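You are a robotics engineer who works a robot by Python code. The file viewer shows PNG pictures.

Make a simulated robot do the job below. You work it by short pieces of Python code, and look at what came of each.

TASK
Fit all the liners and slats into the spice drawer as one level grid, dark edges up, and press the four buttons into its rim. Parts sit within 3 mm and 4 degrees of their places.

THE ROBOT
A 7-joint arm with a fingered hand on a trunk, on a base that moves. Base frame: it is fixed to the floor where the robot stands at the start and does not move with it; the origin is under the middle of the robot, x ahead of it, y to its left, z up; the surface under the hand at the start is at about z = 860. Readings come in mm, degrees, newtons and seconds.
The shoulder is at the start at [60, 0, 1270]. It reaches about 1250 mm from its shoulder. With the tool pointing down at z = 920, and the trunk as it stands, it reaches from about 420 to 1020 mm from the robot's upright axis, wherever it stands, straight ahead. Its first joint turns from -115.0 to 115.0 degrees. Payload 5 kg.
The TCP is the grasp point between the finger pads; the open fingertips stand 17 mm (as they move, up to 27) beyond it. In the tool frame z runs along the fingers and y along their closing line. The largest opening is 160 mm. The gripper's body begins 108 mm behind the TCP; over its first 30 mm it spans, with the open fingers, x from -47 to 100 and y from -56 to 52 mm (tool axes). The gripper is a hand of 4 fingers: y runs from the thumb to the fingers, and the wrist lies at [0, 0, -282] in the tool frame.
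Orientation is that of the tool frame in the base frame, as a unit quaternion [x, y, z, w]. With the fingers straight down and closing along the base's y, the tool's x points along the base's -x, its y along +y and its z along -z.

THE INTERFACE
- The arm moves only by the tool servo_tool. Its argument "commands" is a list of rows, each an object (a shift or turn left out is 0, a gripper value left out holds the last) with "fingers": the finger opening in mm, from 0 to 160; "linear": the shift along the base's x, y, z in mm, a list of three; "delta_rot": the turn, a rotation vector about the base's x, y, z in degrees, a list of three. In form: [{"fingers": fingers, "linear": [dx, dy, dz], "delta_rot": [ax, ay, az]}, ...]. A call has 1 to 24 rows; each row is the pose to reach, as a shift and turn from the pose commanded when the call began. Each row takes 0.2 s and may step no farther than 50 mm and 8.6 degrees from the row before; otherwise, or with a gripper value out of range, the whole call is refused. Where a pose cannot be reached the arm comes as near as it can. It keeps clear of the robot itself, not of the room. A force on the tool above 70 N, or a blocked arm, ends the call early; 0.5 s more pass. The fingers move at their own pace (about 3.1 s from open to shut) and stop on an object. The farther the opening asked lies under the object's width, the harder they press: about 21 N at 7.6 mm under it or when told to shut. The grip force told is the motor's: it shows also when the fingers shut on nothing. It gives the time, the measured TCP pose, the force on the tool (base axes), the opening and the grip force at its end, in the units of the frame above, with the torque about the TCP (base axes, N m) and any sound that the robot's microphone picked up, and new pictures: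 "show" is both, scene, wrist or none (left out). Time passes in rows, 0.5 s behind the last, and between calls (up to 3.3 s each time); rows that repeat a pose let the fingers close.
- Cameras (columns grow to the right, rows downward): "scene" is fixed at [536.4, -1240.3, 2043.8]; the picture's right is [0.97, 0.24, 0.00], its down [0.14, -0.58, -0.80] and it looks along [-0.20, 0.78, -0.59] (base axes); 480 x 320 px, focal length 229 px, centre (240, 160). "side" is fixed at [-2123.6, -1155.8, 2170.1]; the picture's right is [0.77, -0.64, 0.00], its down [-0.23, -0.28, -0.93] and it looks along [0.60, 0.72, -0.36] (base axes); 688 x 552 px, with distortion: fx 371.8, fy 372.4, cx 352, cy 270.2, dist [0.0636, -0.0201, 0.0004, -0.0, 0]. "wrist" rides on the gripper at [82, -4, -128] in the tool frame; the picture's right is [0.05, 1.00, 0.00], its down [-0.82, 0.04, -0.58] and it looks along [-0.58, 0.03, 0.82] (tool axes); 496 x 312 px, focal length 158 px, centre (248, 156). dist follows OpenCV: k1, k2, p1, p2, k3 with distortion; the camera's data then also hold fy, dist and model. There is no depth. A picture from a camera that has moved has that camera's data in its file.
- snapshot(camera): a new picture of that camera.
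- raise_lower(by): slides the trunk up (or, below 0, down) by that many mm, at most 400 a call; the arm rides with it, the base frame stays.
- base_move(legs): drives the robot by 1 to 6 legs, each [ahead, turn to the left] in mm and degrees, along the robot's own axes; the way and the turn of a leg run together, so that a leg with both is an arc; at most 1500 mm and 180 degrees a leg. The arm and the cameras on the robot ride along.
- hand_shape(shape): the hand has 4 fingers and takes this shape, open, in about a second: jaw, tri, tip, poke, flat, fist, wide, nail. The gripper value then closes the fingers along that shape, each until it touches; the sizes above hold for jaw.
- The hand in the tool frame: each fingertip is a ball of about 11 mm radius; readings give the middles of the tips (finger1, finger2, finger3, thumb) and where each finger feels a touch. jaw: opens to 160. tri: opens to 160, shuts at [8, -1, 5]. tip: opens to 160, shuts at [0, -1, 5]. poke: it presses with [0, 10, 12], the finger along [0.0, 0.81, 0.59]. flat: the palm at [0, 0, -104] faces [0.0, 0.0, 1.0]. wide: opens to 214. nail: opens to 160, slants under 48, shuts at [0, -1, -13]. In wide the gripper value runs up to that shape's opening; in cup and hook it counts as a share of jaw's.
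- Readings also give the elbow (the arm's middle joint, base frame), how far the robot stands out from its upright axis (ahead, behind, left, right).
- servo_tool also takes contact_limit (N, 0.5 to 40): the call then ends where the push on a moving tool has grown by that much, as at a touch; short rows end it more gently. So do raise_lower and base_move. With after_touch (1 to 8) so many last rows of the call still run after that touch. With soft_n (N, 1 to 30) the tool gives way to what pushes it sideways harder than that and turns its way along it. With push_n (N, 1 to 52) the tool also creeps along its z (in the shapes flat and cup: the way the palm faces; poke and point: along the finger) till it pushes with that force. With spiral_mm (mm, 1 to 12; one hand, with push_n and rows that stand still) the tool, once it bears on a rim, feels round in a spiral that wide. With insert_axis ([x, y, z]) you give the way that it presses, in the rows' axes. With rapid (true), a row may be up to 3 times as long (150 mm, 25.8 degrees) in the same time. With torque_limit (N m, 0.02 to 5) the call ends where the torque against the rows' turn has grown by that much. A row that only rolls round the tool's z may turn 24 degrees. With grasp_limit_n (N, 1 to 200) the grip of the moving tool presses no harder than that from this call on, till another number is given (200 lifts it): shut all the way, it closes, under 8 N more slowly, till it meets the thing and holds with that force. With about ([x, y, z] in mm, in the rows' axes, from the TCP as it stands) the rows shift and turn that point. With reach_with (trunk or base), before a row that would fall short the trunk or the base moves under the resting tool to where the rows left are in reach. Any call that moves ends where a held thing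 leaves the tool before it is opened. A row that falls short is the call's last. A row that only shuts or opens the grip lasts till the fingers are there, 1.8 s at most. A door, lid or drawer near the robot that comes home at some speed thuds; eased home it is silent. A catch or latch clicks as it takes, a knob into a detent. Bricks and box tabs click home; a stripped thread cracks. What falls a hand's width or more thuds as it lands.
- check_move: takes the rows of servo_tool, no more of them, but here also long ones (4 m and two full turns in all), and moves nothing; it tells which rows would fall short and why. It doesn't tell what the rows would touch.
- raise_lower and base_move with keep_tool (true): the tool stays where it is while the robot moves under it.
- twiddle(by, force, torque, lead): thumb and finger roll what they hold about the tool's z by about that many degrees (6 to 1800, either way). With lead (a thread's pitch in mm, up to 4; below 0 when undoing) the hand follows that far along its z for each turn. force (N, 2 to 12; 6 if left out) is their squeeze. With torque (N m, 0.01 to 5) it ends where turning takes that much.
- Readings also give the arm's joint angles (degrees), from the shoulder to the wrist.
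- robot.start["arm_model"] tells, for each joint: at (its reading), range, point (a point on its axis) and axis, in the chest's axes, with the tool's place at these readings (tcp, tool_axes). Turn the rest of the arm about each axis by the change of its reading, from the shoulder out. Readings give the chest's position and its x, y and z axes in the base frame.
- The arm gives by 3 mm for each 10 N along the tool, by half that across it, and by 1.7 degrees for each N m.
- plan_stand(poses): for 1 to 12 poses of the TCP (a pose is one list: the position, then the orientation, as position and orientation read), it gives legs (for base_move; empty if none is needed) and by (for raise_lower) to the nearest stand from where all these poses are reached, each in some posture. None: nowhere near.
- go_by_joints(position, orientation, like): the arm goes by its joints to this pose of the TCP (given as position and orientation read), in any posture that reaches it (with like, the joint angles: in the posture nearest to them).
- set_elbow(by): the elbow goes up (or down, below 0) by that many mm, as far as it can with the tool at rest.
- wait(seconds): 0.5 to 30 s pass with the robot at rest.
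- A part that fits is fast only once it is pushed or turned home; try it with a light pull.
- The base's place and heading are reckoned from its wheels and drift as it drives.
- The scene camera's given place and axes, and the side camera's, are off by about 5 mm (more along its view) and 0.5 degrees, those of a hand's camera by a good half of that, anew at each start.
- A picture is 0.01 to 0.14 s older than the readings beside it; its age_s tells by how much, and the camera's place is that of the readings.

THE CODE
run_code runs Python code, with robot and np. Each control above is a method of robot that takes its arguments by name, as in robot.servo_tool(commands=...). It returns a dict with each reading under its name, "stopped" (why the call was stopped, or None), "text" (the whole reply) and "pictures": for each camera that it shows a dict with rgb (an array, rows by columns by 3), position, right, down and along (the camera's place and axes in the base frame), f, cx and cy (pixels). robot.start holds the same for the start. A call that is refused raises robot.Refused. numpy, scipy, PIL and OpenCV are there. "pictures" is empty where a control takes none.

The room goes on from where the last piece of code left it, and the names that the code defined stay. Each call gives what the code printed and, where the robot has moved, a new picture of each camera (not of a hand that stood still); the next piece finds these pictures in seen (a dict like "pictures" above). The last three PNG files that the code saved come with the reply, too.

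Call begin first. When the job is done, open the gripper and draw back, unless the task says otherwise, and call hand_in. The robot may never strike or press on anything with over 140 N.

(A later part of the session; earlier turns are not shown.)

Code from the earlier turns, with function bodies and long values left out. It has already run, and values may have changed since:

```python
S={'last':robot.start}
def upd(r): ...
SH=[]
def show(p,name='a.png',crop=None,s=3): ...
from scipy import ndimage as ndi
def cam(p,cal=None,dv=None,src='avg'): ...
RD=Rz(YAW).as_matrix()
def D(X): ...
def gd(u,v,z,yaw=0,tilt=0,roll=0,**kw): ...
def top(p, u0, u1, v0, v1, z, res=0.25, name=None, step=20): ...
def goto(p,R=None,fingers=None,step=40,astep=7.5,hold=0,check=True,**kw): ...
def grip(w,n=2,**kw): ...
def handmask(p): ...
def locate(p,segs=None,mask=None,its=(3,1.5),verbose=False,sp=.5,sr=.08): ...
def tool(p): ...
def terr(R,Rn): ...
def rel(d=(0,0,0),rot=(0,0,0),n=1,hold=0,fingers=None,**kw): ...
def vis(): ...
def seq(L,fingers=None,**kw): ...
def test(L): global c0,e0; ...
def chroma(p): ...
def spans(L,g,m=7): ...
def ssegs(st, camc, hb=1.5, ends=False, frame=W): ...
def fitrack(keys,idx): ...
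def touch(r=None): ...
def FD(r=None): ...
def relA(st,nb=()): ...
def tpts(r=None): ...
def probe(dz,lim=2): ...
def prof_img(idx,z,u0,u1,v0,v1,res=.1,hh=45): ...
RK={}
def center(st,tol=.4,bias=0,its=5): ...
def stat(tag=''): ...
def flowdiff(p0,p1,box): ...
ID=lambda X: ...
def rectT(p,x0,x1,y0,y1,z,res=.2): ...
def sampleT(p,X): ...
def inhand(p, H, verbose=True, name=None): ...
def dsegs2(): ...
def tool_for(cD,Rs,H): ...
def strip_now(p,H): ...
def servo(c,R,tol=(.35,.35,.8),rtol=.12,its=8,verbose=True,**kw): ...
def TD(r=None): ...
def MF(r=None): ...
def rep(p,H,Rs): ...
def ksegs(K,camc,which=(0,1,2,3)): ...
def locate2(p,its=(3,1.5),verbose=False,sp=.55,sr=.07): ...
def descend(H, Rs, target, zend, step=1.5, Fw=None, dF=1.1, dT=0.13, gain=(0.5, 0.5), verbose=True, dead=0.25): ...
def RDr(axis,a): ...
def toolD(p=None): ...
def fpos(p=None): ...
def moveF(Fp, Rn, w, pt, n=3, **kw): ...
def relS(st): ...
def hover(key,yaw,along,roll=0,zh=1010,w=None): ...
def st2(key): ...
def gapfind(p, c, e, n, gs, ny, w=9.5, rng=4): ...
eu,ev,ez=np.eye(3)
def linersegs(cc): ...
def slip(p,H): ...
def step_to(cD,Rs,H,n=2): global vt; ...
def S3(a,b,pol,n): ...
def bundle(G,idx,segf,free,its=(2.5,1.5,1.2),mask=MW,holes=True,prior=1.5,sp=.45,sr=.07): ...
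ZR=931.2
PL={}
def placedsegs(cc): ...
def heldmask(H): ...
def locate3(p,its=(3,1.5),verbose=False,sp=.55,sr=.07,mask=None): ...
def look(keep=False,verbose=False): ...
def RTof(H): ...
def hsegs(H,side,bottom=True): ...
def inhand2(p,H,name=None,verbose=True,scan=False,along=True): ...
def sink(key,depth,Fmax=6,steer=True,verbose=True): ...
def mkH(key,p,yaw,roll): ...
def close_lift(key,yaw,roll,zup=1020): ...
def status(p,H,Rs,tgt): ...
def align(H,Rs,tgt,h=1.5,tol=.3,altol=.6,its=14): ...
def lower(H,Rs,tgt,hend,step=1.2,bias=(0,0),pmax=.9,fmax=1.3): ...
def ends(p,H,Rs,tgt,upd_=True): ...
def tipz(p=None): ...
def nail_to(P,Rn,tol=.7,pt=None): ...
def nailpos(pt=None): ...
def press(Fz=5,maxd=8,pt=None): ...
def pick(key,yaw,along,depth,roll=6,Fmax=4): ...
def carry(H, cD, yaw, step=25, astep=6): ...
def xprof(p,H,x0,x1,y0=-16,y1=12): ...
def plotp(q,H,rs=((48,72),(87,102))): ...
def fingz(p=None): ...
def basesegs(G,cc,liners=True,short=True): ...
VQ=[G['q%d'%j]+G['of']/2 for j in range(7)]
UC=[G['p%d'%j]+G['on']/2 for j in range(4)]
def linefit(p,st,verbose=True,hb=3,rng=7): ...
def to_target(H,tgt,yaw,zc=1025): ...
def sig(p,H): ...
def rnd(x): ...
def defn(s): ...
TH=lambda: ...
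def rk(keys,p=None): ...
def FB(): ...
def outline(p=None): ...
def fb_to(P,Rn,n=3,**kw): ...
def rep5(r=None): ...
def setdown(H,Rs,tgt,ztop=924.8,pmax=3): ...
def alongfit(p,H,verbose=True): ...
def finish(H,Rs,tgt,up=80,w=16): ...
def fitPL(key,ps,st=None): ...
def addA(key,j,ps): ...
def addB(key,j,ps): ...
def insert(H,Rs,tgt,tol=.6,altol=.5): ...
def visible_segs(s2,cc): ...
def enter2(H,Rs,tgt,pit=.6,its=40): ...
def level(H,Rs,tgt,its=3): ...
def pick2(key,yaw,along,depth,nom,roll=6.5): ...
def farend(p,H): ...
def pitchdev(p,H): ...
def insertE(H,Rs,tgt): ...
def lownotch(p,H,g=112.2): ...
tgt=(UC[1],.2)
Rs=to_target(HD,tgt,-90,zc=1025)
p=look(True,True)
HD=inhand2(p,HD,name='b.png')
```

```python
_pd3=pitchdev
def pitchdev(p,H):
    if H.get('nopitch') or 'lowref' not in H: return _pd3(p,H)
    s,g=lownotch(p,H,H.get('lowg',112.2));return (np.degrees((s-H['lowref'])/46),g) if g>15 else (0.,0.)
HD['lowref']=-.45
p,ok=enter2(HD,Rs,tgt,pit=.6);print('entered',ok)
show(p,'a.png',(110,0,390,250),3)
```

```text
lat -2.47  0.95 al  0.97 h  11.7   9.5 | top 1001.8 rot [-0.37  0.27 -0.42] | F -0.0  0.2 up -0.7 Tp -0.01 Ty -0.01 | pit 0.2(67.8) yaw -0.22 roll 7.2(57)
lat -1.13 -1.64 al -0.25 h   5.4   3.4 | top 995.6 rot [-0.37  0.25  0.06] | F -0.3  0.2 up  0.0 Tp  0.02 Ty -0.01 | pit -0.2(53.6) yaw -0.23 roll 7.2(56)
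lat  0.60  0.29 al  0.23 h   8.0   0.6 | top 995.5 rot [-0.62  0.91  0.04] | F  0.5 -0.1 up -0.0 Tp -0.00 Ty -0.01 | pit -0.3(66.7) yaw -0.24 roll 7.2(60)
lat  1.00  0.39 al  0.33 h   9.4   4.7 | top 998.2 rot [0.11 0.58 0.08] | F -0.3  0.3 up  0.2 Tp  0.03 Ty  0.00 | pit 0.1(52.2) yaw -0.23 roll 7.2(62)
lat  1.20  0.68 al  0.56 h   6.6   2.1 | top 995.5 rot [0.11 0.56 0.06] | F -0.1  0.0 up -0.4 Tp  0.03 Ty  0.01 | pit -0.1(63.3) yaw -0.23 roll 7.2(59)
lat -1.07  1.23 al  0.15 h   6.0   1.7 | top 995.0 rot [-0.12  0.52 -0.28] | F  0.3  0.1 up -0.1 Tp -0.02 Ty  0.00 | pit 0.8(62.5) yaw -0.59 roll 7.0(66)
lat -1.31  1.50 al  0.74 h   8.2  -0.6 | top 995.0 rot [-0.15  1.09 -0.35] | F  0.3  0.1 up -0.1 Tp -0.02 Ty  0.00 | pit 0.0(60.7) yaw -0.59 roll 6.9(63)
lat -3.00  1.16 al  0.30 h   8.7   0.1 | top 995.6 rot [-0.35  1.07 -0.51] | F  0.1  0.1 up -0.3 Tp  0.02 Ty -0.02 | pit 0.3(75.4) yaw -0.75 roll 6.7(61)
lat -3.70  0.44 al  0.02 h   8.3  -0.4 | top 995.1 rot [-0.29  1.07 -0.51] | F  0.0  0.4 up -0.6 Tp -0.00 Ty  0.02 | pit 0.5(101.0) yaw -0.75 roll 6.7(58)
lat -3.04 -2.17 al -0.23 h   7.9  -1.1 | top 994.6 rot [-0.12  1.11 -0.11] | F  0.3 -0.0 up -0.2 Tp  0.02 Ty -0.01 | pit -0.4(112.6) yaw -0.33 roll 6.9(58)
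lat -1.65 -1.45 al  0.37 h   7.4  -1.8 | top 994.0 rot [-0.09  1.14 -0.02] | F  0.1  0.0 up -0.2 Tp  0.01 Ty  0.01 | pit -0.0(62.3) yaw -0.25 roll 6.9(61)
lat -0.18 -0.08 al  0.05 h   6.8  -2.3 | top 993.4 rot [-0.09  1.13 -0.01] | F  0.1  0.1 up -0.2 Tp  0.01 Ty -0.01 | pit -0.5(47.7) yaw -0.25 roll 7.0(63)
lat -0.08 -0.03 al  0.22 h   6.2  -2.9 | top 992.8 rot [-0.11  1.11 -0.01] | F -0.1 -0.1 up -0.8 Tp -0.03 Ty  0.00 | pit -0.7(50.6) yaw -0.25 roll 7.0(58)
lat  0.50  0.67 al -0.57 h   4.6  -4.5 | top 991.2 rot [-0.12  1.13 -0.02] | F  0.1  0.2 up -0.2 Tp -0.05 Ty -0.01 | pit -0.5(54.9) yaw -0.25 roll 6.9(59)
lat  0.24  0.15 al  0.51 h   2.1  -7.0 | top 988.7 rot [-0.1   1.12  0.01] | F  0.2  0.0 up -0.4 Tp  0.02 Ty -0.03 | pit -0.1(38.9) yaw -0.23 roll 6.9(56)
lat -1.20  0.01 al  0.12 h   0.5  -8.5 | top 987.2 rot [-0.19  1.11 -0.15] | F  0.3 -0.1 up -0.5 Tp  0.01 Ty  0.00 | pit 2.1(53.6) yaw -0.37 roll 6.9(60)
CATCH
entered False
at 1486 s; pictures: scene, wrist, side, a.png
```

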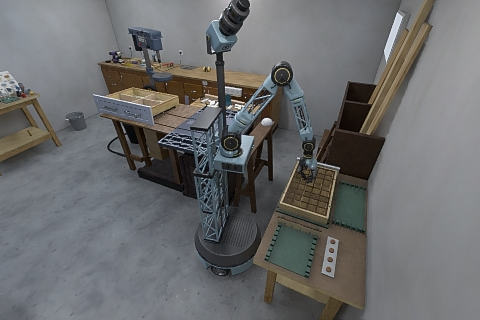

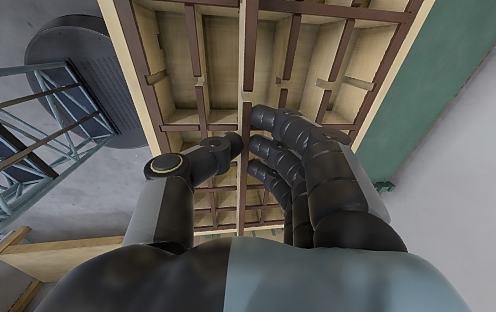

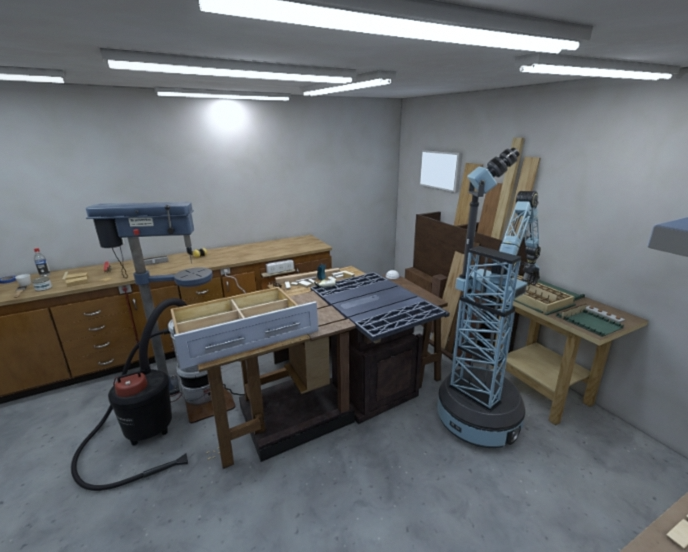

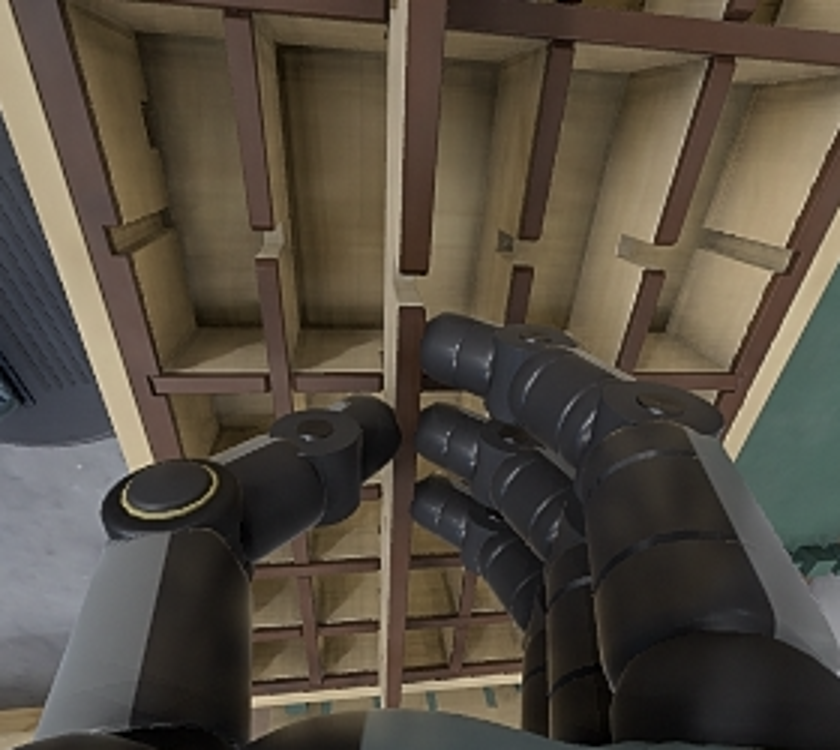

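```python
HD['nopitch']=True;HD['pitch']=.35
def Tavg(n=4):
    Ts=[TD()]
    for i in range(n-1): upd(robot.wait(seconds=.5));Ts.append(TD())
    return np.mean(Ts,0)
Rt_=RD.T@Rs.as_matrix()
for k in range(20):
    p=look();e,c,R,F,T,pd=status(p,HD,Rs,tgt);Ta=Tavg()@Rt_;print('      Tp avg %.3f'%Ta[1],'low %.2f(%.0f)'%lownotch(p,HD))
    if abs(Ta[1])>.055 or HD['wt']-F[2]>1.3: print('CATCH?');break
    if e[0,2]<-7: break
    lat=e[0,0];al=e[:,1].mean();dz=1.3 if (abs(lat)<.55 or (e[0,2]<-2.5 and abs(lat)<1.1)) else 0
    rel(-Rt_[:,1]*lat*.35*(abs(lat)>.3)-Rt_[:,0]*al*.5*(abs(al)>.4)-ez*dz,hold=3)
show(p,'a.png',(110,0,390,250),3)
```

```text
lat -1.11 -0.10 al -0.08 h  -0.4  -7.6 | top 987.2 rot [-0.19  0.9  -0.13] | F  0.3 -0.1 up -0.5 Tp  0.01 Ty  0.00 | pit 0.0(0.0) yaw -0.37 roll 6.9(62)
      Tp avg -0.005 low 1.44(54)
lat  0.81 -0.14 al  0.01 h  -0.1  -7.8 | top 987.2 rot [-1.47  0.94  0.1 ] | F  0.2 -0.1 up -0.2 Tp  0.03 Ty -0.04 | pit 0.0(0.0) yaw -0.13 roll 5.6(62)
      Tp avg 0.015 low -1.06(39)
lat  0.81 -0.17 al  0.02 h  -0.1  -7.8 | top 987.2 rot [-1.54  0.94  0.11] | F -0.1 -0.3 up  0.1 Tp  0.01 Ty -0.05 | pit 0.0(0.0) yaw -0.12 roll 5.5(57)
      Tp avg 0.014 low -1.12(36)
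lat  0.81 -0.15 al  0.01 h  -0.1  -7.8 | top 987.2 rot [-1.55  0.95  0.11] | F  0.3 -0.1 up -0.3 Tp -0.01 Ty  0.00 | pit 0.0(0.0) yaw -0.12 roll 5.5(60)
      Tp avg 0.002 low -1.10(36)
lat  0.79 -0.14 al -0.01 h  -0.2  -7.8 | top 987.2 rot [-1.52  0.94  0.1 ] | F -0.1 -0.0 up -0.1 Tp -0.00 Ty -0.03 | pit 0.0(0.0) yaw -0.13 roll 5.5(62)
      Tp avg 0.005 low -0.97(42)
lat  0.83 -0.17 al -0.01 h  -0.2  -7.8 | top 987.2 rot [-1.51  0.94  0.11] | F  0.0 -0.3 up -0.3 Tp -0.01 Ty -0.03 | pit 0.0(0.0) yaw -0.12 roll 5.5(65)
      Tp avg 0.004 low -0.98(45)
lat  0.28 -0.20 al  0.68 h  -0.5  -7.8 | top 987.0 rot [-2.32  0.9   0.04] | F -0.1  0.0 up -0.5 Tp  0.00 Ty -0.04 | pit 0.0(0.0) yaw -0.18 roll 4.7(54)
      Tp avg -0.012 low -1.25(37)
lat  0.21 -0.19 al -0.04 h  -2.1  -9.3 | top 985.4 rot [-1.78  0.89  0.04] | F  0.2 -0.2 up -0.3 Tp -0.00 Ty -0.02 | pit 0.0(0.0) yaw -0.23 roll 5.3(60)
      Tp avg 0.002 low -1.38(33)
lat -0.80 -0.05 al -0.33 h  -3.3 -10.4 | top 984.3 rot [-1.97  0.88 -0.11] | F -0.2  0.1 up -0.2 Tp -0.02 Ty -0.03 | pit 0.0(0.0) yaw -0.35 roll 5.1(61)
      Tp avg -0.006 low 2.04(70)
lat -0.24 -0.21 al -0.07 h  -4.0 -11.3 | top 983.5 rot [-2.01  0.9  -0.02] | F -0.0  0.1 up -0.0 Tp -0.00 Ty -0.04 | pit 0.0(0.0) yaw -0.26 roll 5.1(57)
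      Tp avg 0.012 low -1.25(27)
lat -0.16 -0.09 al -0.01 h  -5.7 -12.8 | top 981.9 rot [-1.98  0.88 -0.02] | F -0.1  0.4 up -0.3 Tp -0.03 Ty -0.03 | pit 0.0(0.0) yaw -0.24 roll 5.1(57)
      Tp avg -0.025 low -1.36(35)
lat -0.91  0.07 al -0.23 h  -6.9 -13.8 | top 980.8 rot [-2.26  0.87 -0.14] | F -0.1  0.6 up -0.2 Tp  0.00 Ty -0.03 | pit 0.0(0.0) yaw -0.33 roll 4.8(56)
      Tp avg -0.009 low -1.64(38)
lat -0.36 -0.14 al -0.19 h  -8.1 -15.2 | top 979.5 rot [-1.92  0.87 -0.04] | F  0.1  0.2 up -0.1 Tp  0.00 Ty  0.01 | pit 0.0(0.0) yaw -0.26 roll 5.1(62)
      Tp avg -0.017 low -1.30(36)
at 1516 s; pictures: scene, wrist, side, a.png
```

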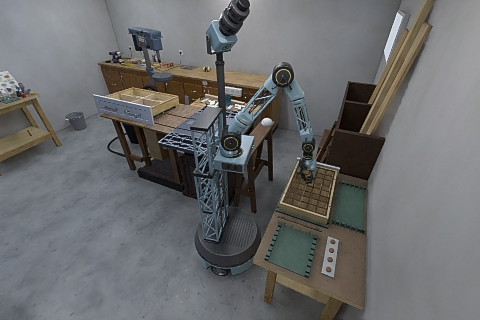

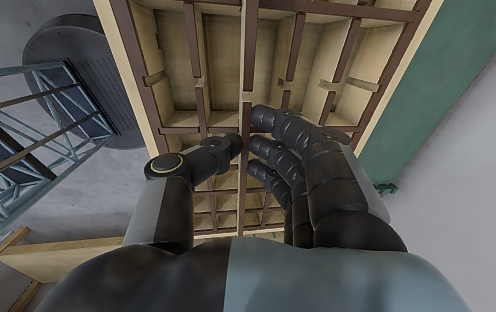

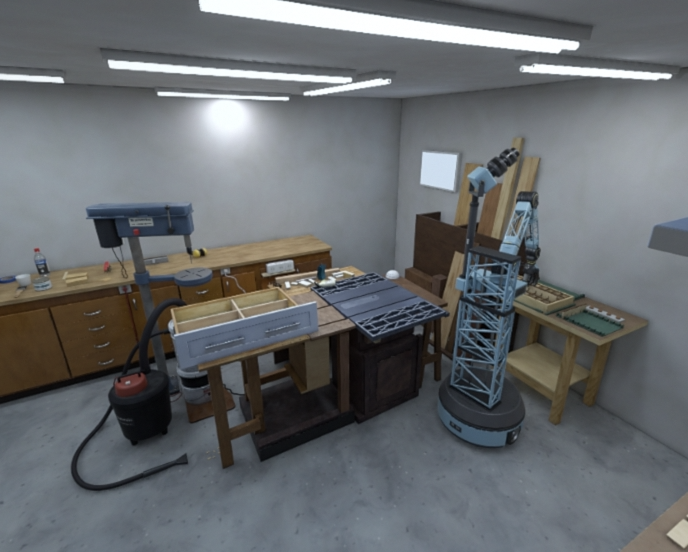

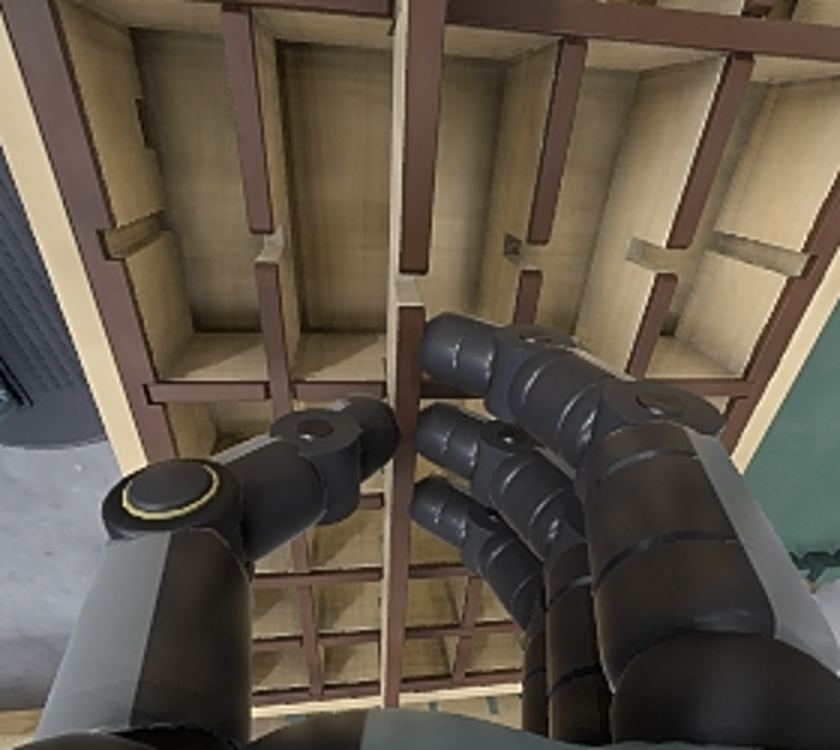

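```python
for k in range(4):
    p=look();e,c,R,F,T,pd=status(p,HD,Rs,tgt);d=tgt[0]-c[0]
    if abs(d)<.45: break
    rel((d*.7,0,-.5),hold=3)
HD['pitch']=.15
level(HD,Rs,tgt)
p,ok=lower(HD,Rs,tgt,-26,step=3,pmax=9,fmax=1.5);print(ok,Tavg()@Rt_)
show(p,'a.png',(110,0,390,250),3)
```

```text
lat -0.35 -0.18 al -0.30 h  -8.1 -15.2 | top 979.5 rot [-1.91  0.88 -0.03] | F -0.3 -0.3 up -0.2 Tp -0.03 Ty -0.07 | pit 0.0(0.0) yaw -0.26 roll 5.2(58)
lat -0.06  0.51 al -0.58 h  -8.5 -15.8 | top 979.0 rot [-0.85  0.9  -0.08] | F  0.1 -0.7 up -0.5 Tp  0.00 Ty -0.05 | pit 0.0(0.0) yaw -0.29 roll 6.2(58)
lat -0.05  0.52 al -0.58 h  -8.5 -15.8 | top 979.0 rot [-0.81  0.9  -0.08] | F  0.1 -0.2 up -0.0 Tp -0.02 Ty -0.04 | pit 0.0(0.0) yaw -0.28 roll 6.2(53)
lat  0.03  0.44 al -0.74 h  -9.3 -15.0 | top 979.0 rot [-0.81  0.7  -0.06] | F  0.1 -0.2 up -0.0 Tp -0.02 Ty -0.04 | pit 0.0(0.0) yaw -0.28 roll 6.2(59)
lat  0.27  0.63 al -0.14 h -12.5 -14.8 | top 977.5 rot [-0.12  0.28 -0.05] | F  0.1 -0.4 up  0.0 Tp -0.01 Ty -0.03 | pit 0.0(0.0) yaw -0.21 roll 7.0(64)
lat  0.37  0.74 al -0.35 h -16.2 -14.9 | top 975.7 rot [-0.02 -0.16 -0.05] | F  0.4 -1.1 up -0.4 Tp -0.01 Ty -0.02 | pit 0.0(0.0) yaw -0.21 roll 7.3(61)
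lat  0.36  0.74 al -0.36 h -16.2 -14.9 | top 975.7 rot [-0.01 -0.16 -0.05] | F  0.4 -1.1 up -0.4 Tp -0.01 Ty -0.02 | pit 0.0(0.0) yaw -0.21 roll 7.3(64)
lat  0.25  0.36 al  0.35 h -19.1 -17.6 | top 972.8 rot [-0.46 -0.18 -0.01] | F -0.8 -0.3 up -0.3 Tp -0.03 Ty -0.01 | pit 0.0(0.0) yaw -0.20 roll 6.9(55)
lat  0.34  0.26 al  0.35 h -22.3 -20.9 | top 969.6 rot [-0.35 -0.17  0.01] | F  0.2 -0.4 up -0.1 Tp -0.01 Ty  0.01 | pit 0.0(0.0) yaw -0.20 roll 6.9(62)
lat -0.06 -0.02 al  0.23 h -24.9 -23.3 | top 967.1 rot [-1.06 -0.2  -0.  ] | F -0.2 -0.2 up -0.3 Tp -0.01 Ty -0.01 | pit 0.0(0.0) yaw -0.18 roll 6.3(57)
lat  0.01 -0.05 al  0.27 h -27.5 -26.0 | top 964.5 rot [-1.02 -0.18  0.01] | F -0.5  0.1 up -0.1 Tp -0.01 Ty -0.03 | pit 0.0(0.0) yaw -0.19 roll 6.3(56)
True [-0.01  0.01  0.01]
at 1526 s; pictures: scene, wrist, side, a.png
```

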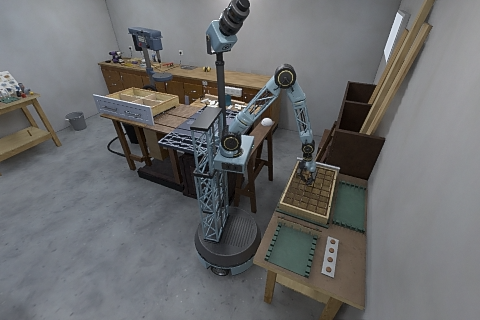

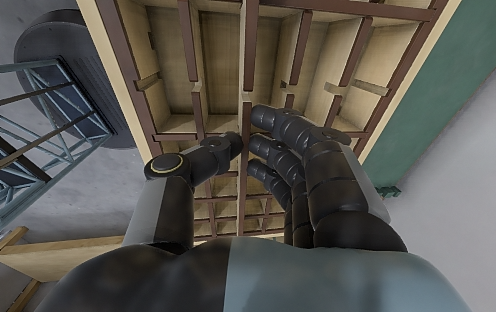

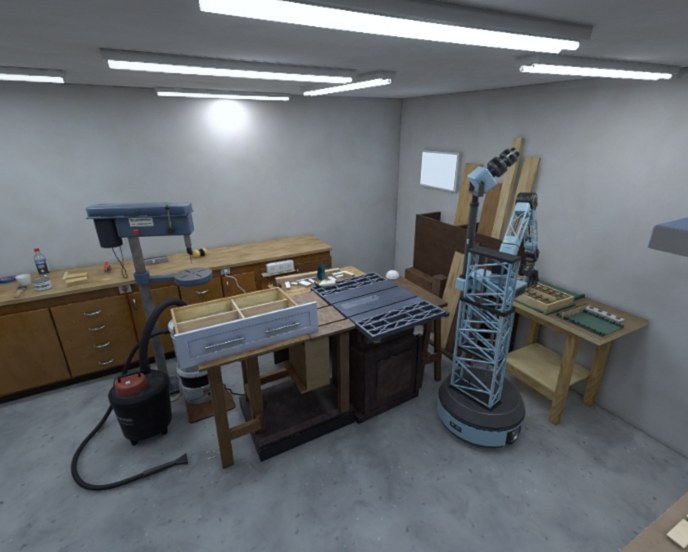

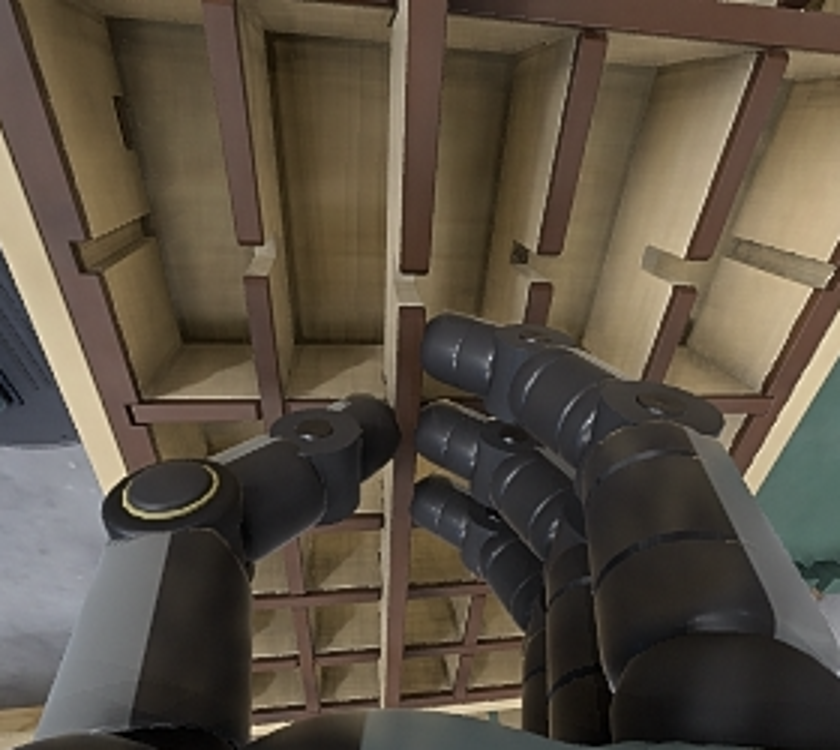

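```python
tgt=(UC[1]+.7,0.)
p,ok=finish(HD,Rs,tgt,up=100);show(p,'a.png',None,2)
```

```text
lat -0.77 -0.77 al  0.46 h -27.4 -26.0 | top 964.5 rot [-1.11 -0.18  0.  ] | F -0.2  0.3 up  0.1 Tp  0.06 Ty  0.01 | pit 0.0(0.0) yaw -0.19 roll 6.2(54)
lat -0.60 -0.75 al  0.52 h -31.2 -29.8 | top 960.7 rot [-0.81 -0.17  0.02] | F -0.3 -0.4 up -0.0 Tp  0.00 Ty -0.02 | pit 0.0(0.0) yaw -0.20 roll 6.5(56)
lat -1.02 -0.59 al -0.01 h -33.8 -32.1 | top 958.2 rot [-1.03 -0.21 -0.05] | F  2.5  0.1 up  1.3 Tp -0.03 Ty -0.06 | pit 0.0(0.0) yaw -0.21 roll 6.3(50)
lat -0.75 -0.36 al -0.11 h -38.0 -36.5 | top 953.9 rot [-0.48 -0.18 -0.05] | F  0.6 -0.6 up  0.0 Tp  0.03 Ty -0.02 | pit 0.0(0.0) yaw -0.21 roll 6.9(49)
True tip z 933.7677656916776
 [-32.21  -0.62 954.7 ] w 16.6 gf 0.0 T [-0.03, -0.01, 0.04] ['mean force: [-0.08, -0.05, -0.51]'] 
locate n 375 49 0 dv [-0.14 -0.6   0.54  0.02 -0.    0.11] sd [0.26 0.21 0.13 0.04 0.05 0.03] mad 0.15
at 1533 s; pictures: scene, wrist, side, a.png
```

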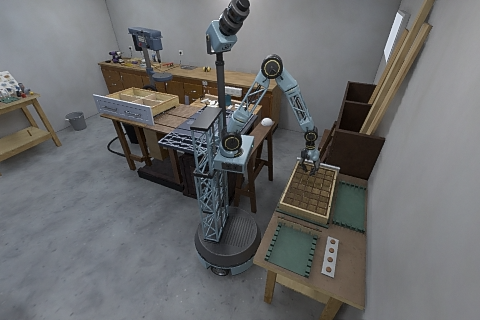

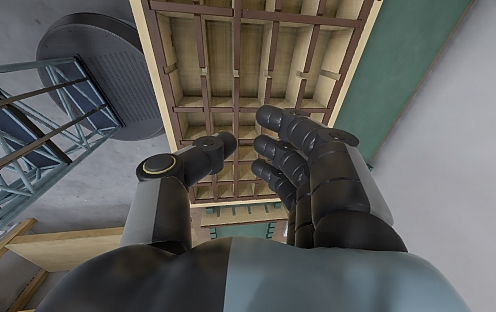

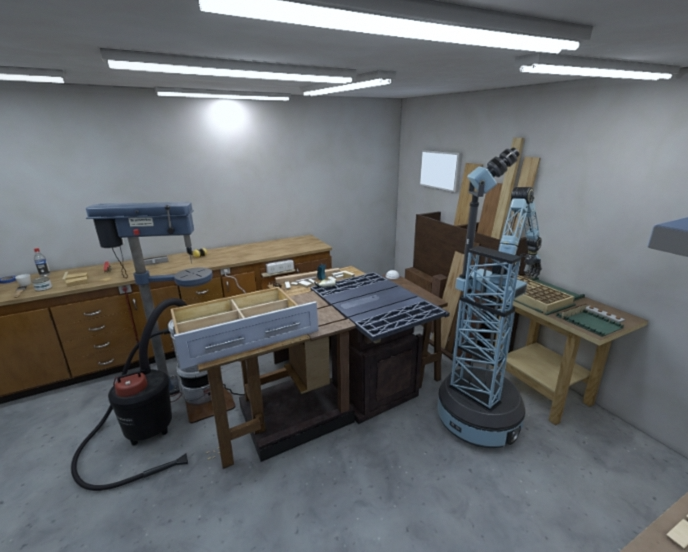

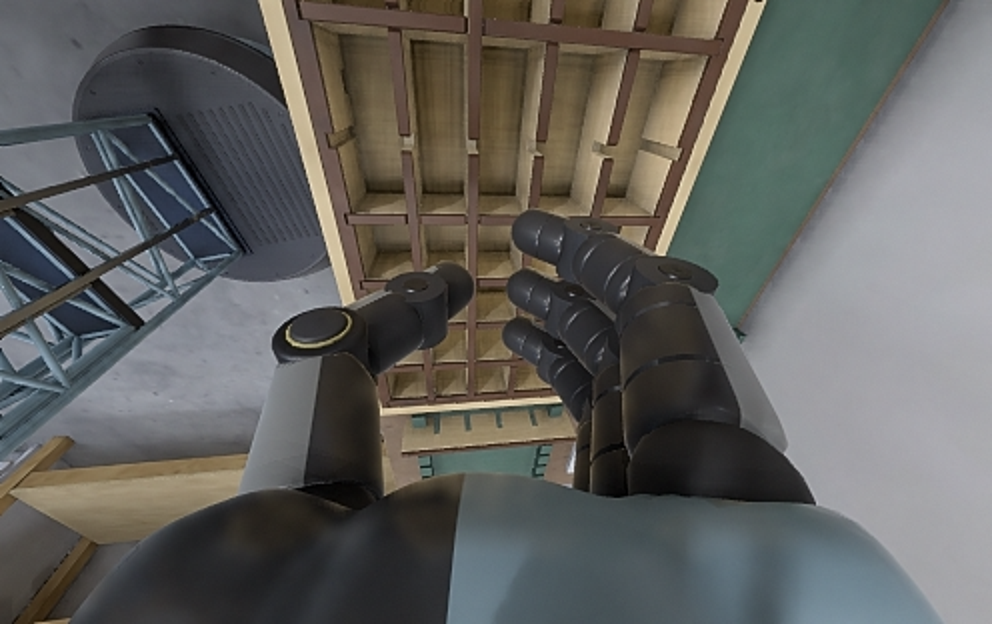

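```python
addB('B0',1,[p])
for v in (130,-220):
    gd(120,v,1040,-90,hold=2);q=look(True);st=PL.pop('B0');fitPL('B0',[q],st);s_=PL['B0'];PL['B0']=st
    d=(s_['c'][0]-np.tan(np.radians(s_['ang']-90))*(v+60))-(st['c'][0]-np.tan(np.radians(st['ang']-90))*(v+60));cc=D(cam(q)[1]);print('height error %.1f'%(d*(cc[2]-ZR)/(-33-cc[0])))
    if v>0: show(q,'c.png',None,2)
gd(0,-355,1030,0,hold=1);p=look();RK['A1']['c'][1]=-353;rk(['A1'],p);print(RK['A1']['c'])
pick2('A1',0,5.5,3,-355.4,roll=7)
HD=close_lift('A1',0,7,zup=1025);HD['rmin']=3.5;HD['useend']=True;HD['ref']=sig(SH[-1],HD);print(HD['wt'],HD['gaps'],HD['bg']);print(farend(SH[-1],HD))
```

```text
B0 offset -0.07 angle 0.13 n [55] mad 0.10
B0 offset -0.46 angle -0.15 n [36] mad 0.06
height error -1.5
B0 offset -1.11 angle -0.25 n [22] mad 0.04
height error -0.7
[   0.5 -356.4  925.4]
centred off 0.16 [   6.72 -356.54  946.33] line [-0.3  0.   0. ]
ori err [-0.2   0.17  0.09] along [-0.72 -0.   -0.  ]
centred off -0.11 [   4.69 -356.76  937.49] line [-0.25  0.    0.  ]
off -0.64 [   6.02 -357.79  921.37] -0.8 [-0.   0.  -0.2] 8.7 [None, None, None, None]
off 0.15 [   5.4  -353.5   922.08] 2.7 [ 0.4 -0.2 -0.2] 8.7 [None, None, None, None]
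off -0.33 [   5.4  -353.68  922.24] 3.0 [ 0.3 -0.1 -0.1] 6.6 [None, None, None, [-4.3, 6.0]]
off 0.72 [   5.36 -353.73  921.89] 1.9 [0.1 0.  0.7] 3.2 [[2.2, 5.1], [3.0, 5.0], [2.6, 4.5], [-5.1, 4.8]]
[-0.1 -0.  -0.3] 3.0 [[3.3, 5.3], [3.2, 5.0], [3.3, 4.5], [-4.6, 4.8]]
[-0.3 -0.4 -0.6] 3.1 [[2.7, 5.0], [2.8, 5.0], [3.4, 5.2], [-4.6, 5.0]]
 [   6.93 -354.56 1024.3 ] w 3.1 gf 20.9 T [0.02, 0.0, -0.04] ['mean force: [-0.07, 0.16, -0.53]', 'touch: [[29.9, 3.5, 5.4], [0.6, 2.9, 4.7], [-29.5, 3.4, 5.2], [-0.1, -4.7, 5.6]]'] 
in hand c [ 4.85 -0.38  1.17] yaw 0.32 roll 7.71 (37) gaps []
0.53 [] [np.float64(81.7), np.float64(33.8), np.float64(-16.1), np.float64(-72.1)]
(np.float64(0.599999999999973), np.float64(22.81383151031029))
at 1561 s; pictures: scene, wrist, side, c.png, b.png, a.png
```

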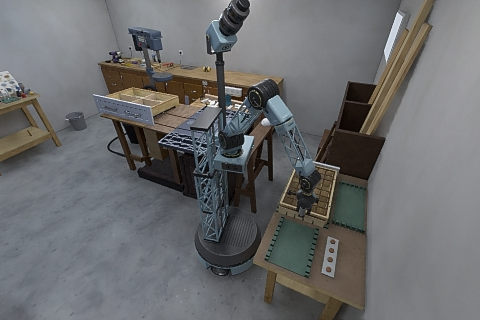

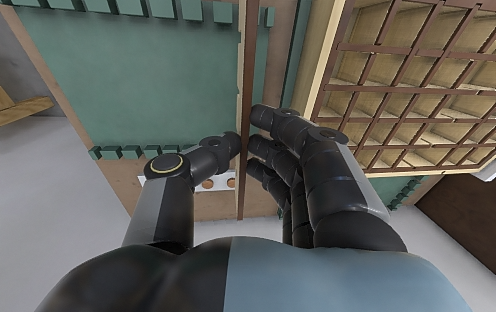

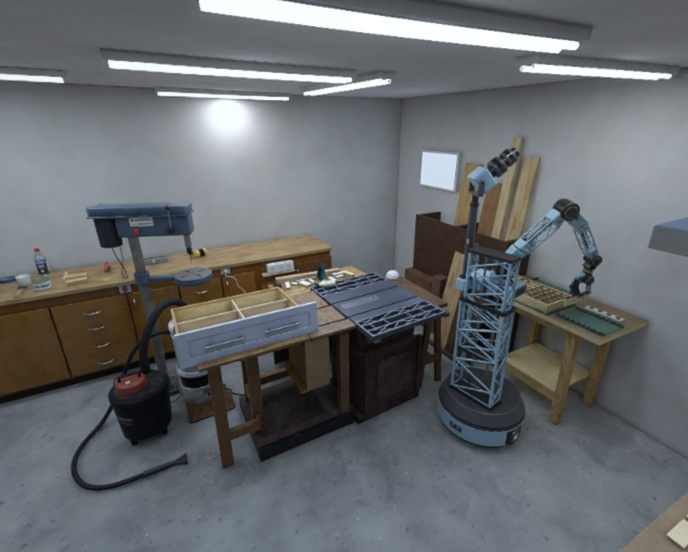

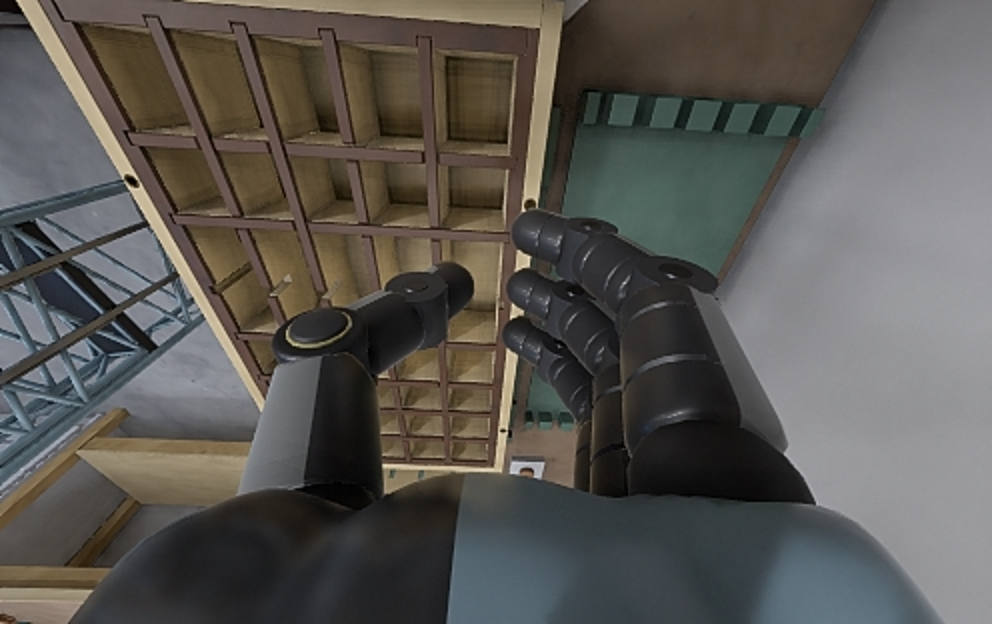

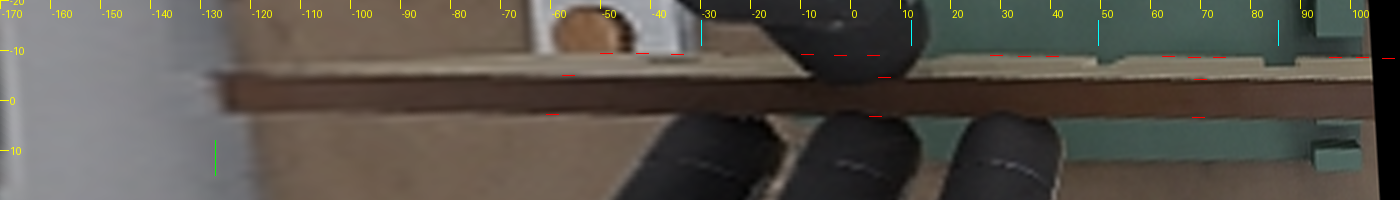

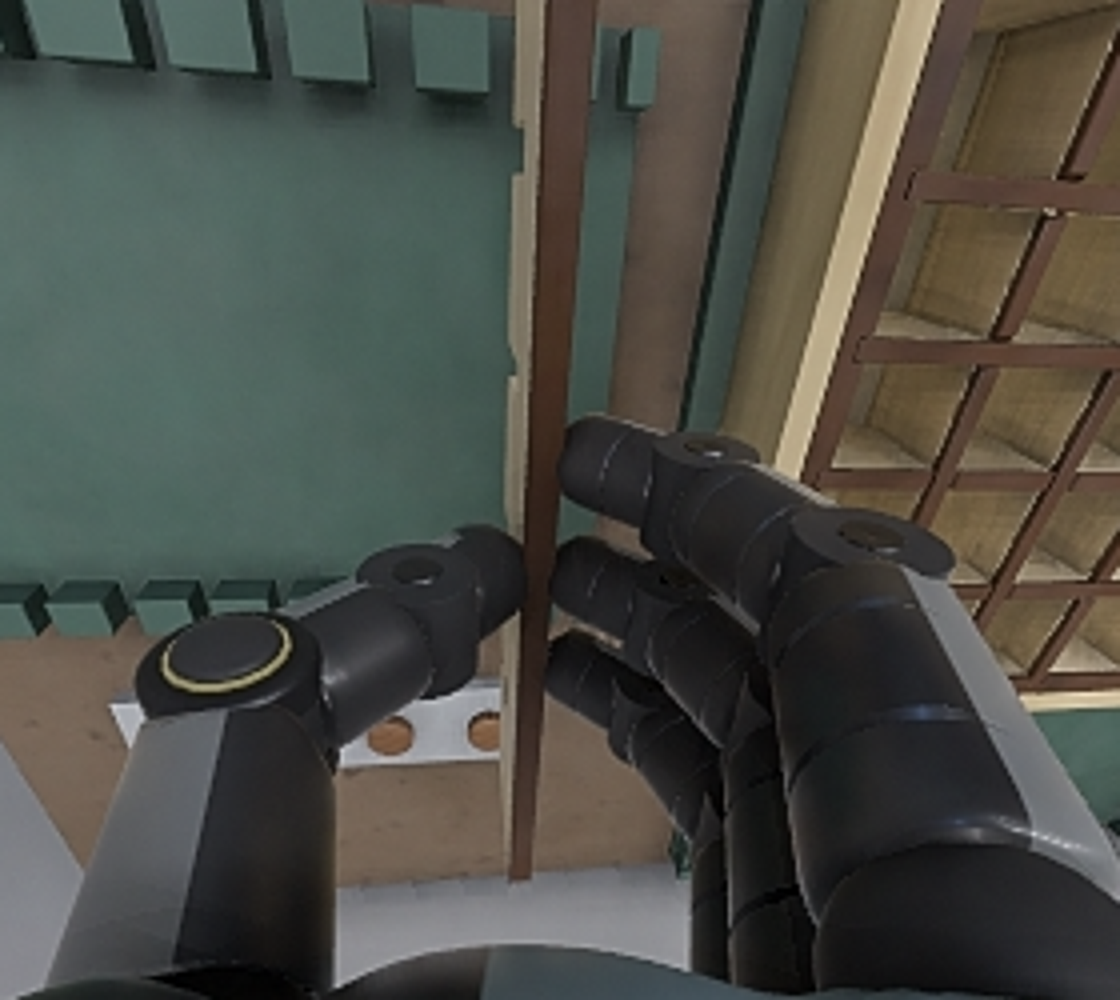

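```python
HD['c'][0]=5.3;HD['pitch']=-.15;S['H']=HD
tgt=(.6,VQ[4])
Rs=to_target(HD,tgt,0,zc=1025)
p=look(True,True);HD=inhand2(p,HD,name='b.png');S['H']=HD;HD['ref']=sig(p,HD);print(farend(p,HD))
p,ok=align(HD,Rs,tgt,h=2,tol=.6,altol=.5);print('aligned',ok,'pitch %.2f'%HD['pitch'])
if ok: p,ok=lower(HD,Rs,tgt,-9,pmax=1.3);print('entered',ok)
show(p,'a.png',(110,0,390,250),3)
```

```text
joints [6.8, 31.3, 14.4, 117.4, -0.9, 30.1, -73.0] elbow [471.0, -26.3, 1672.1]
locate n 507 0 1 dv [-0.12 -0.37  0.83 -0.06  0.04  0.14] sd [0.16 0.13 0.07 0.02 0.04 0.02] mad 0.18
in hand c [ 5.3  -0.56  1.17] yaw -0.03 roll 7.01 (12) gaps []
(np.float64(1.4999999999999698), np.float64(15.298045378306908))
lat  0.28  2.45 al  0.53 h  11.7  10.9 | top 1002.5 rot [-0.75  0.18 -0.47] | F -0.1  0.3 up -0.6 Tp -0.02 Ty  0.02 | pit 0.2(15.1) yaw -0.03 roll 7.0(13)
lat -0.32 -0.33 al -0.24 h   6.2   4.2 | top 996.4 rot [-0.08  0.42  0.  ] | F -0.1  0.4 up -0.4 Tp  0.02 Ty -0.02 | pit 0.2(16.2) yaw -0.04 roll 7.0(12)
lat  0.59  0.58 al -1.05 h   3.8   3.9 | top 995.0 rot [-0.26 -0.04  0.  ] | F -0.0 -0.3 up -0.1 Tp  0.02 Ty  0.01 | pit 0.2(16.0) yaw -0.04 roll 7.0(12)
lat  0.13  0.20 al  0.32 h   1.8   1.9 | top 993.0 rot [-0.29 -0.03 -0.01] | F -0.3  0.4 up  0.1 Tp  0.01 Ty  0.00 | pit 0.2(15.6) yaw -0.04 roll 7.0(12)
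aligned True pitch -0.15
lat  0.12  0.17 al  0.32 h   1.8   1.9 | top 993.0 rot [-0.28 -0.03 -0.01] | F -0.3  0.4 up  0.1 Tp  0.01 Ty  0.00 | pit 0.2(15.9) yaw -0.04 roll 7.0(12)
lat  0.25  0.27 al  0.09 h   0.4   0.5 | top 991.6 rot [-0.27 -0.04 -0.  ] | F -0.3  0.0 up -0.1 Tp -0.03 Ty  0.02 | pit 0.2(15.9) yaw -0.04 roll 7.0(11)
lat  0.37  0.46 al -0.02 h  -1.0  -0.9 | top 990.3 rot [-0.28 -0.04 -0.02] | F  0.1 -0.2 up -0.3 Tp -0.00 Ty -0.03 | pit 0.2(16.7) yaw -0.04 roll 7.0(13)
lat  0.18  0.28 al -0.34 h  -1.5  -1.4 | top 989.8 rot [-0.26 -0.02 -0.02] | F -0.0 -0.1 up -0.3 Tp  0.00 Ty -0.01 | pit 0.2(17.0) yaw -0.04 roll 7.0(13)
lat -0.22 -0.10 al  0.54 h  -2.9  -2.7 | top 988.4 rot [-0.28 -0.03 -0.03] | F  0.1  0.1 up -0.1 Tp  0.00 Ty -0.02 | pit 0.2(16.7) yaw -0.05 roll 7.0(14)
lat  0.25  0.50 al -0.53 h  -4.9  -4.8 | top 986.4 rot [-0.27 -0.03 -0.06] | F -0.1 -0.4 up -0.2 Tp  0.01 Ty  0.02 | pit 0.2(15.6) yaw -0.07 roll 7.0(13)
lat  0.13  0.14 al -0.06 h  -5.3  -5.2 | top 985.9 rot [-0.36 -0.04 -0.  ] | F -0.2 -0.1 up -0.4 Tp  0.03 Ty  0.05 | pit 0.2(14.9) yaw -0.06 roll 6.9(14)
lat -0.70 -0.18 al  0.70 h  -6.7  -6.6 | top 984.5 rot [-0.96 -0.03 -0.11] | F -0.0  0.5 up -0.1 Tp -0.03 Ty  0.00 | pit 0.2(17.0) yaw -0.13 roll 6.4(13)
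lat -0.63 -0.18 al  0.22 h  -8.8  -7.7 | top 982.9 rot [-1.21 -0.25 -0.1 ] | F  0.4  0.6 up -0.4 Tp -0.01 Ty -0.02 | pit 0.3(17.0) yaw -0.14 roll 5.7(19)
lat -0.61 -0.10 al  0.07 h  -9.6  -8.5 | top 982.1 rot [-0.75 -0.25 -0.11] | F -0.0  0.1 up -0.1 Tp  0.02 Ty -0.02 | pit 0.3(19.1) yaw -0.13 roll 6.1(14)
entered True
at 1577 s; pictures: scene, wrist, side, b.png, a.png
```

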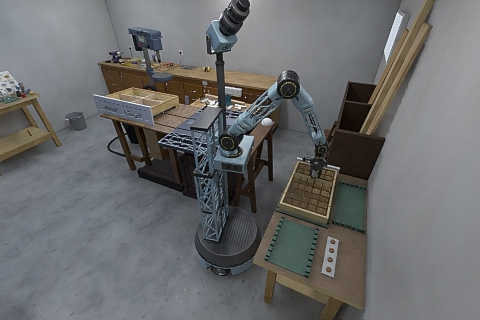

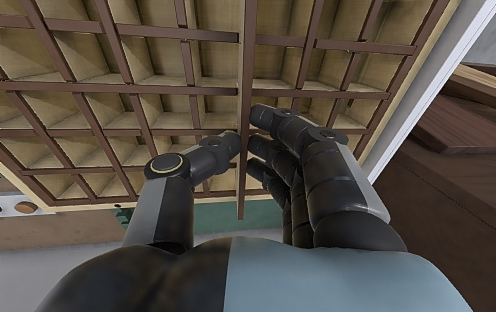

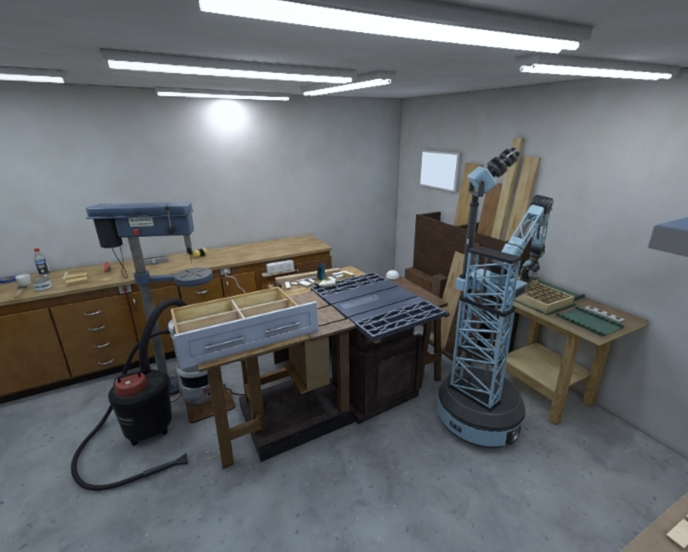

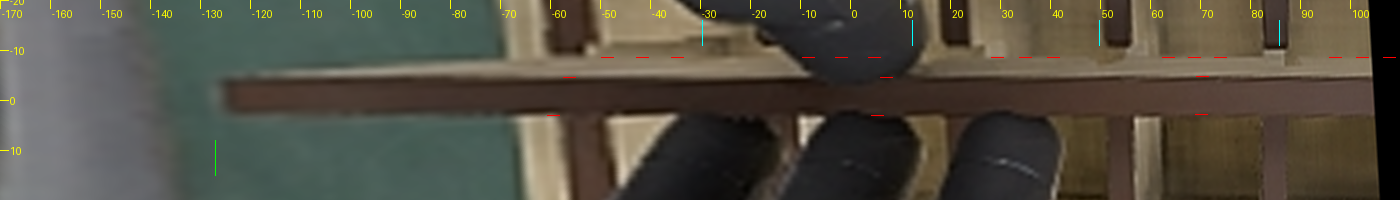

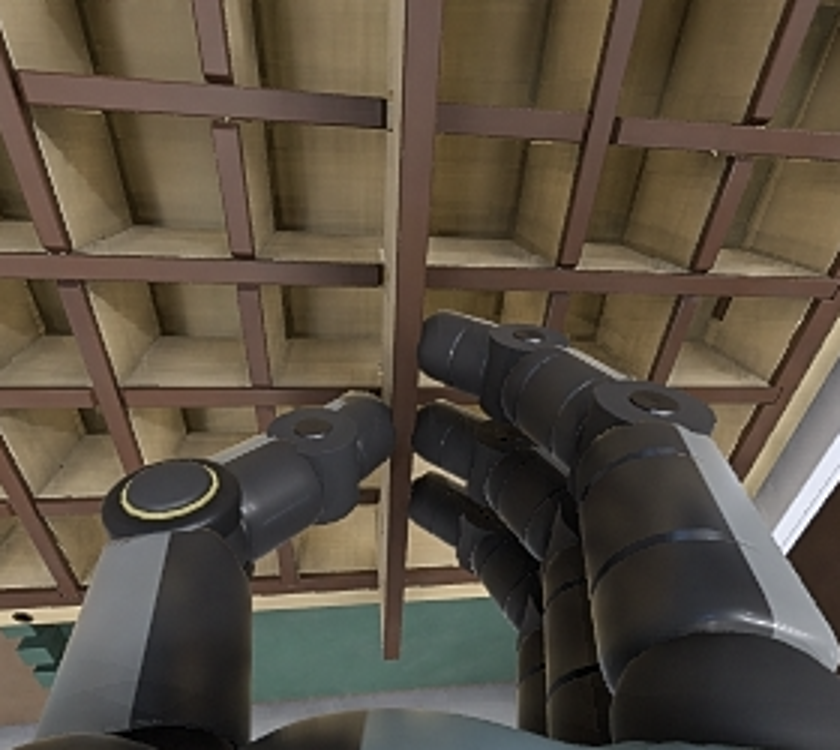

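```python
tgt=(.6,VQ[4]+.2)
p,ok=finish(HD,Rs,tgt);show(p,'a.png',None,2)
top(p,-155,155,6,86,931.2,.25,'b.png',step=20)
```

```text
lat -0.83 -0.31 al  0.07 h  -9.6  -8.5 | top 982.1 rot [-0.72 -0.25 -0.11] | F -0.0  0.1 up -0.1 Tp  0.02 Ty -0.02 | pit 0.3(17.0) yaw -0.13 roll 6.2(13)
lat -0.78 -0.59 al -0.27 h -13.7 -12.6 | top 978.1 rot [-0.17 -0.24 -0.04] | F -0.1  0.5 up -0.4 Tp  0.00 Ty  0.01 | pit 1.3(19.2) yaw -0.09 roll 6.7(17)
lat -0.56  0.46 al -0.14 h -16.3 -15.1 | top 975.5 rot [ 0.55 -0.27 -0.22] | F  0.2 -0.2 up -0.1 Tp  0.00 Ty  0.03 | pit 1.3(16.8) yaw -0.25 roll 7.4(15)
lat -0.38  0.34 al -0.32 h -20.0 -18.9 | top 971.7 rot [ 0.72 -0.24 -0.16] | F  0.1 -0.7 up  0.1 Tp -0.00 Ty -0.04 | pit 1.2(16.1) yaw -0.15 roll 7.5(15)
lat -0.53 -0.37 al -0.84 h -23.0 -21.9 | top 968.7 rot [ 0.19 -0.23 -0.03] | F  0.3  0.4 up -0.5 Tp -0.00 Ty -0.04 | pit 0.9(11.8) yaw -0.04 roll 7.1(19)
lat -0.60 -0.38 al  0.17 h -26.7 -25.6 | top 965.1 rot [ 0.08 -0.24 -0.05] | F -0.2  0.4 up -0.3 Tp -0.01 Ty -0.01 | pit 1.0(13.6) yaw -0.06 roll 7.0(19)
lat -0.12 -0.10 al -0.07 h -30.8 -29.6 | top 961.0 rot [ 0.1  -0.24 -0.  ] | F -0.5  0.1 up -0.4 Tp -0.02 Ty -0.02 | pit 1.0(13.6) yaw -0.03 roll 7.0(16)
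lat -0.19 -0.18 al -0.16 h -33.6 -32.4 | top 958.2 rot [ 0.05 -0.26 -0.  ] | F -0.6 -0.1 up -0.1 Tp -0.03 Ty -0.02 | pit 0.2(16.7) yaw -0.01 roll 6.9(13)
lat -0.07  0.00 al -0.33 h -37.8 -36.7 | top 953.9 rot [ 0.15 -0.23 -0.02] | F  0.2 -0.7 up  0.1 Tp  0.03 Ty -0.05 | pit 0.4(15.8) yaw 0.01 roll 7.0(11)
lat -0.08  0.01 al -0.36 h -38.1 -37.0 | top 953.7 rot [ 0.17 -0.23 -0.02] | F -0.1 -0.9 up  0.5 Tp -0.01 Ty -0.04 | pit 0.4(14.6) yaw 0.01 roll 7.0(10)
True tip z 934.0458684902511
 [  5.92  47.72 954.  ] w 16.1 gf 0.1 T [-0.01, 0.0, -0.02] ['mean force: [0.01, -0.22, -0.15]'] 
locate n 535 8 0 dv [-0.2  -0.96 -0.33 -0.    0.07  0.19] sd [0.21 0.15 0.07 0.02 0.05 0.02] mad 0.15
at 1590 s; pictures: scene, wrist, side, a.png, b.png
```

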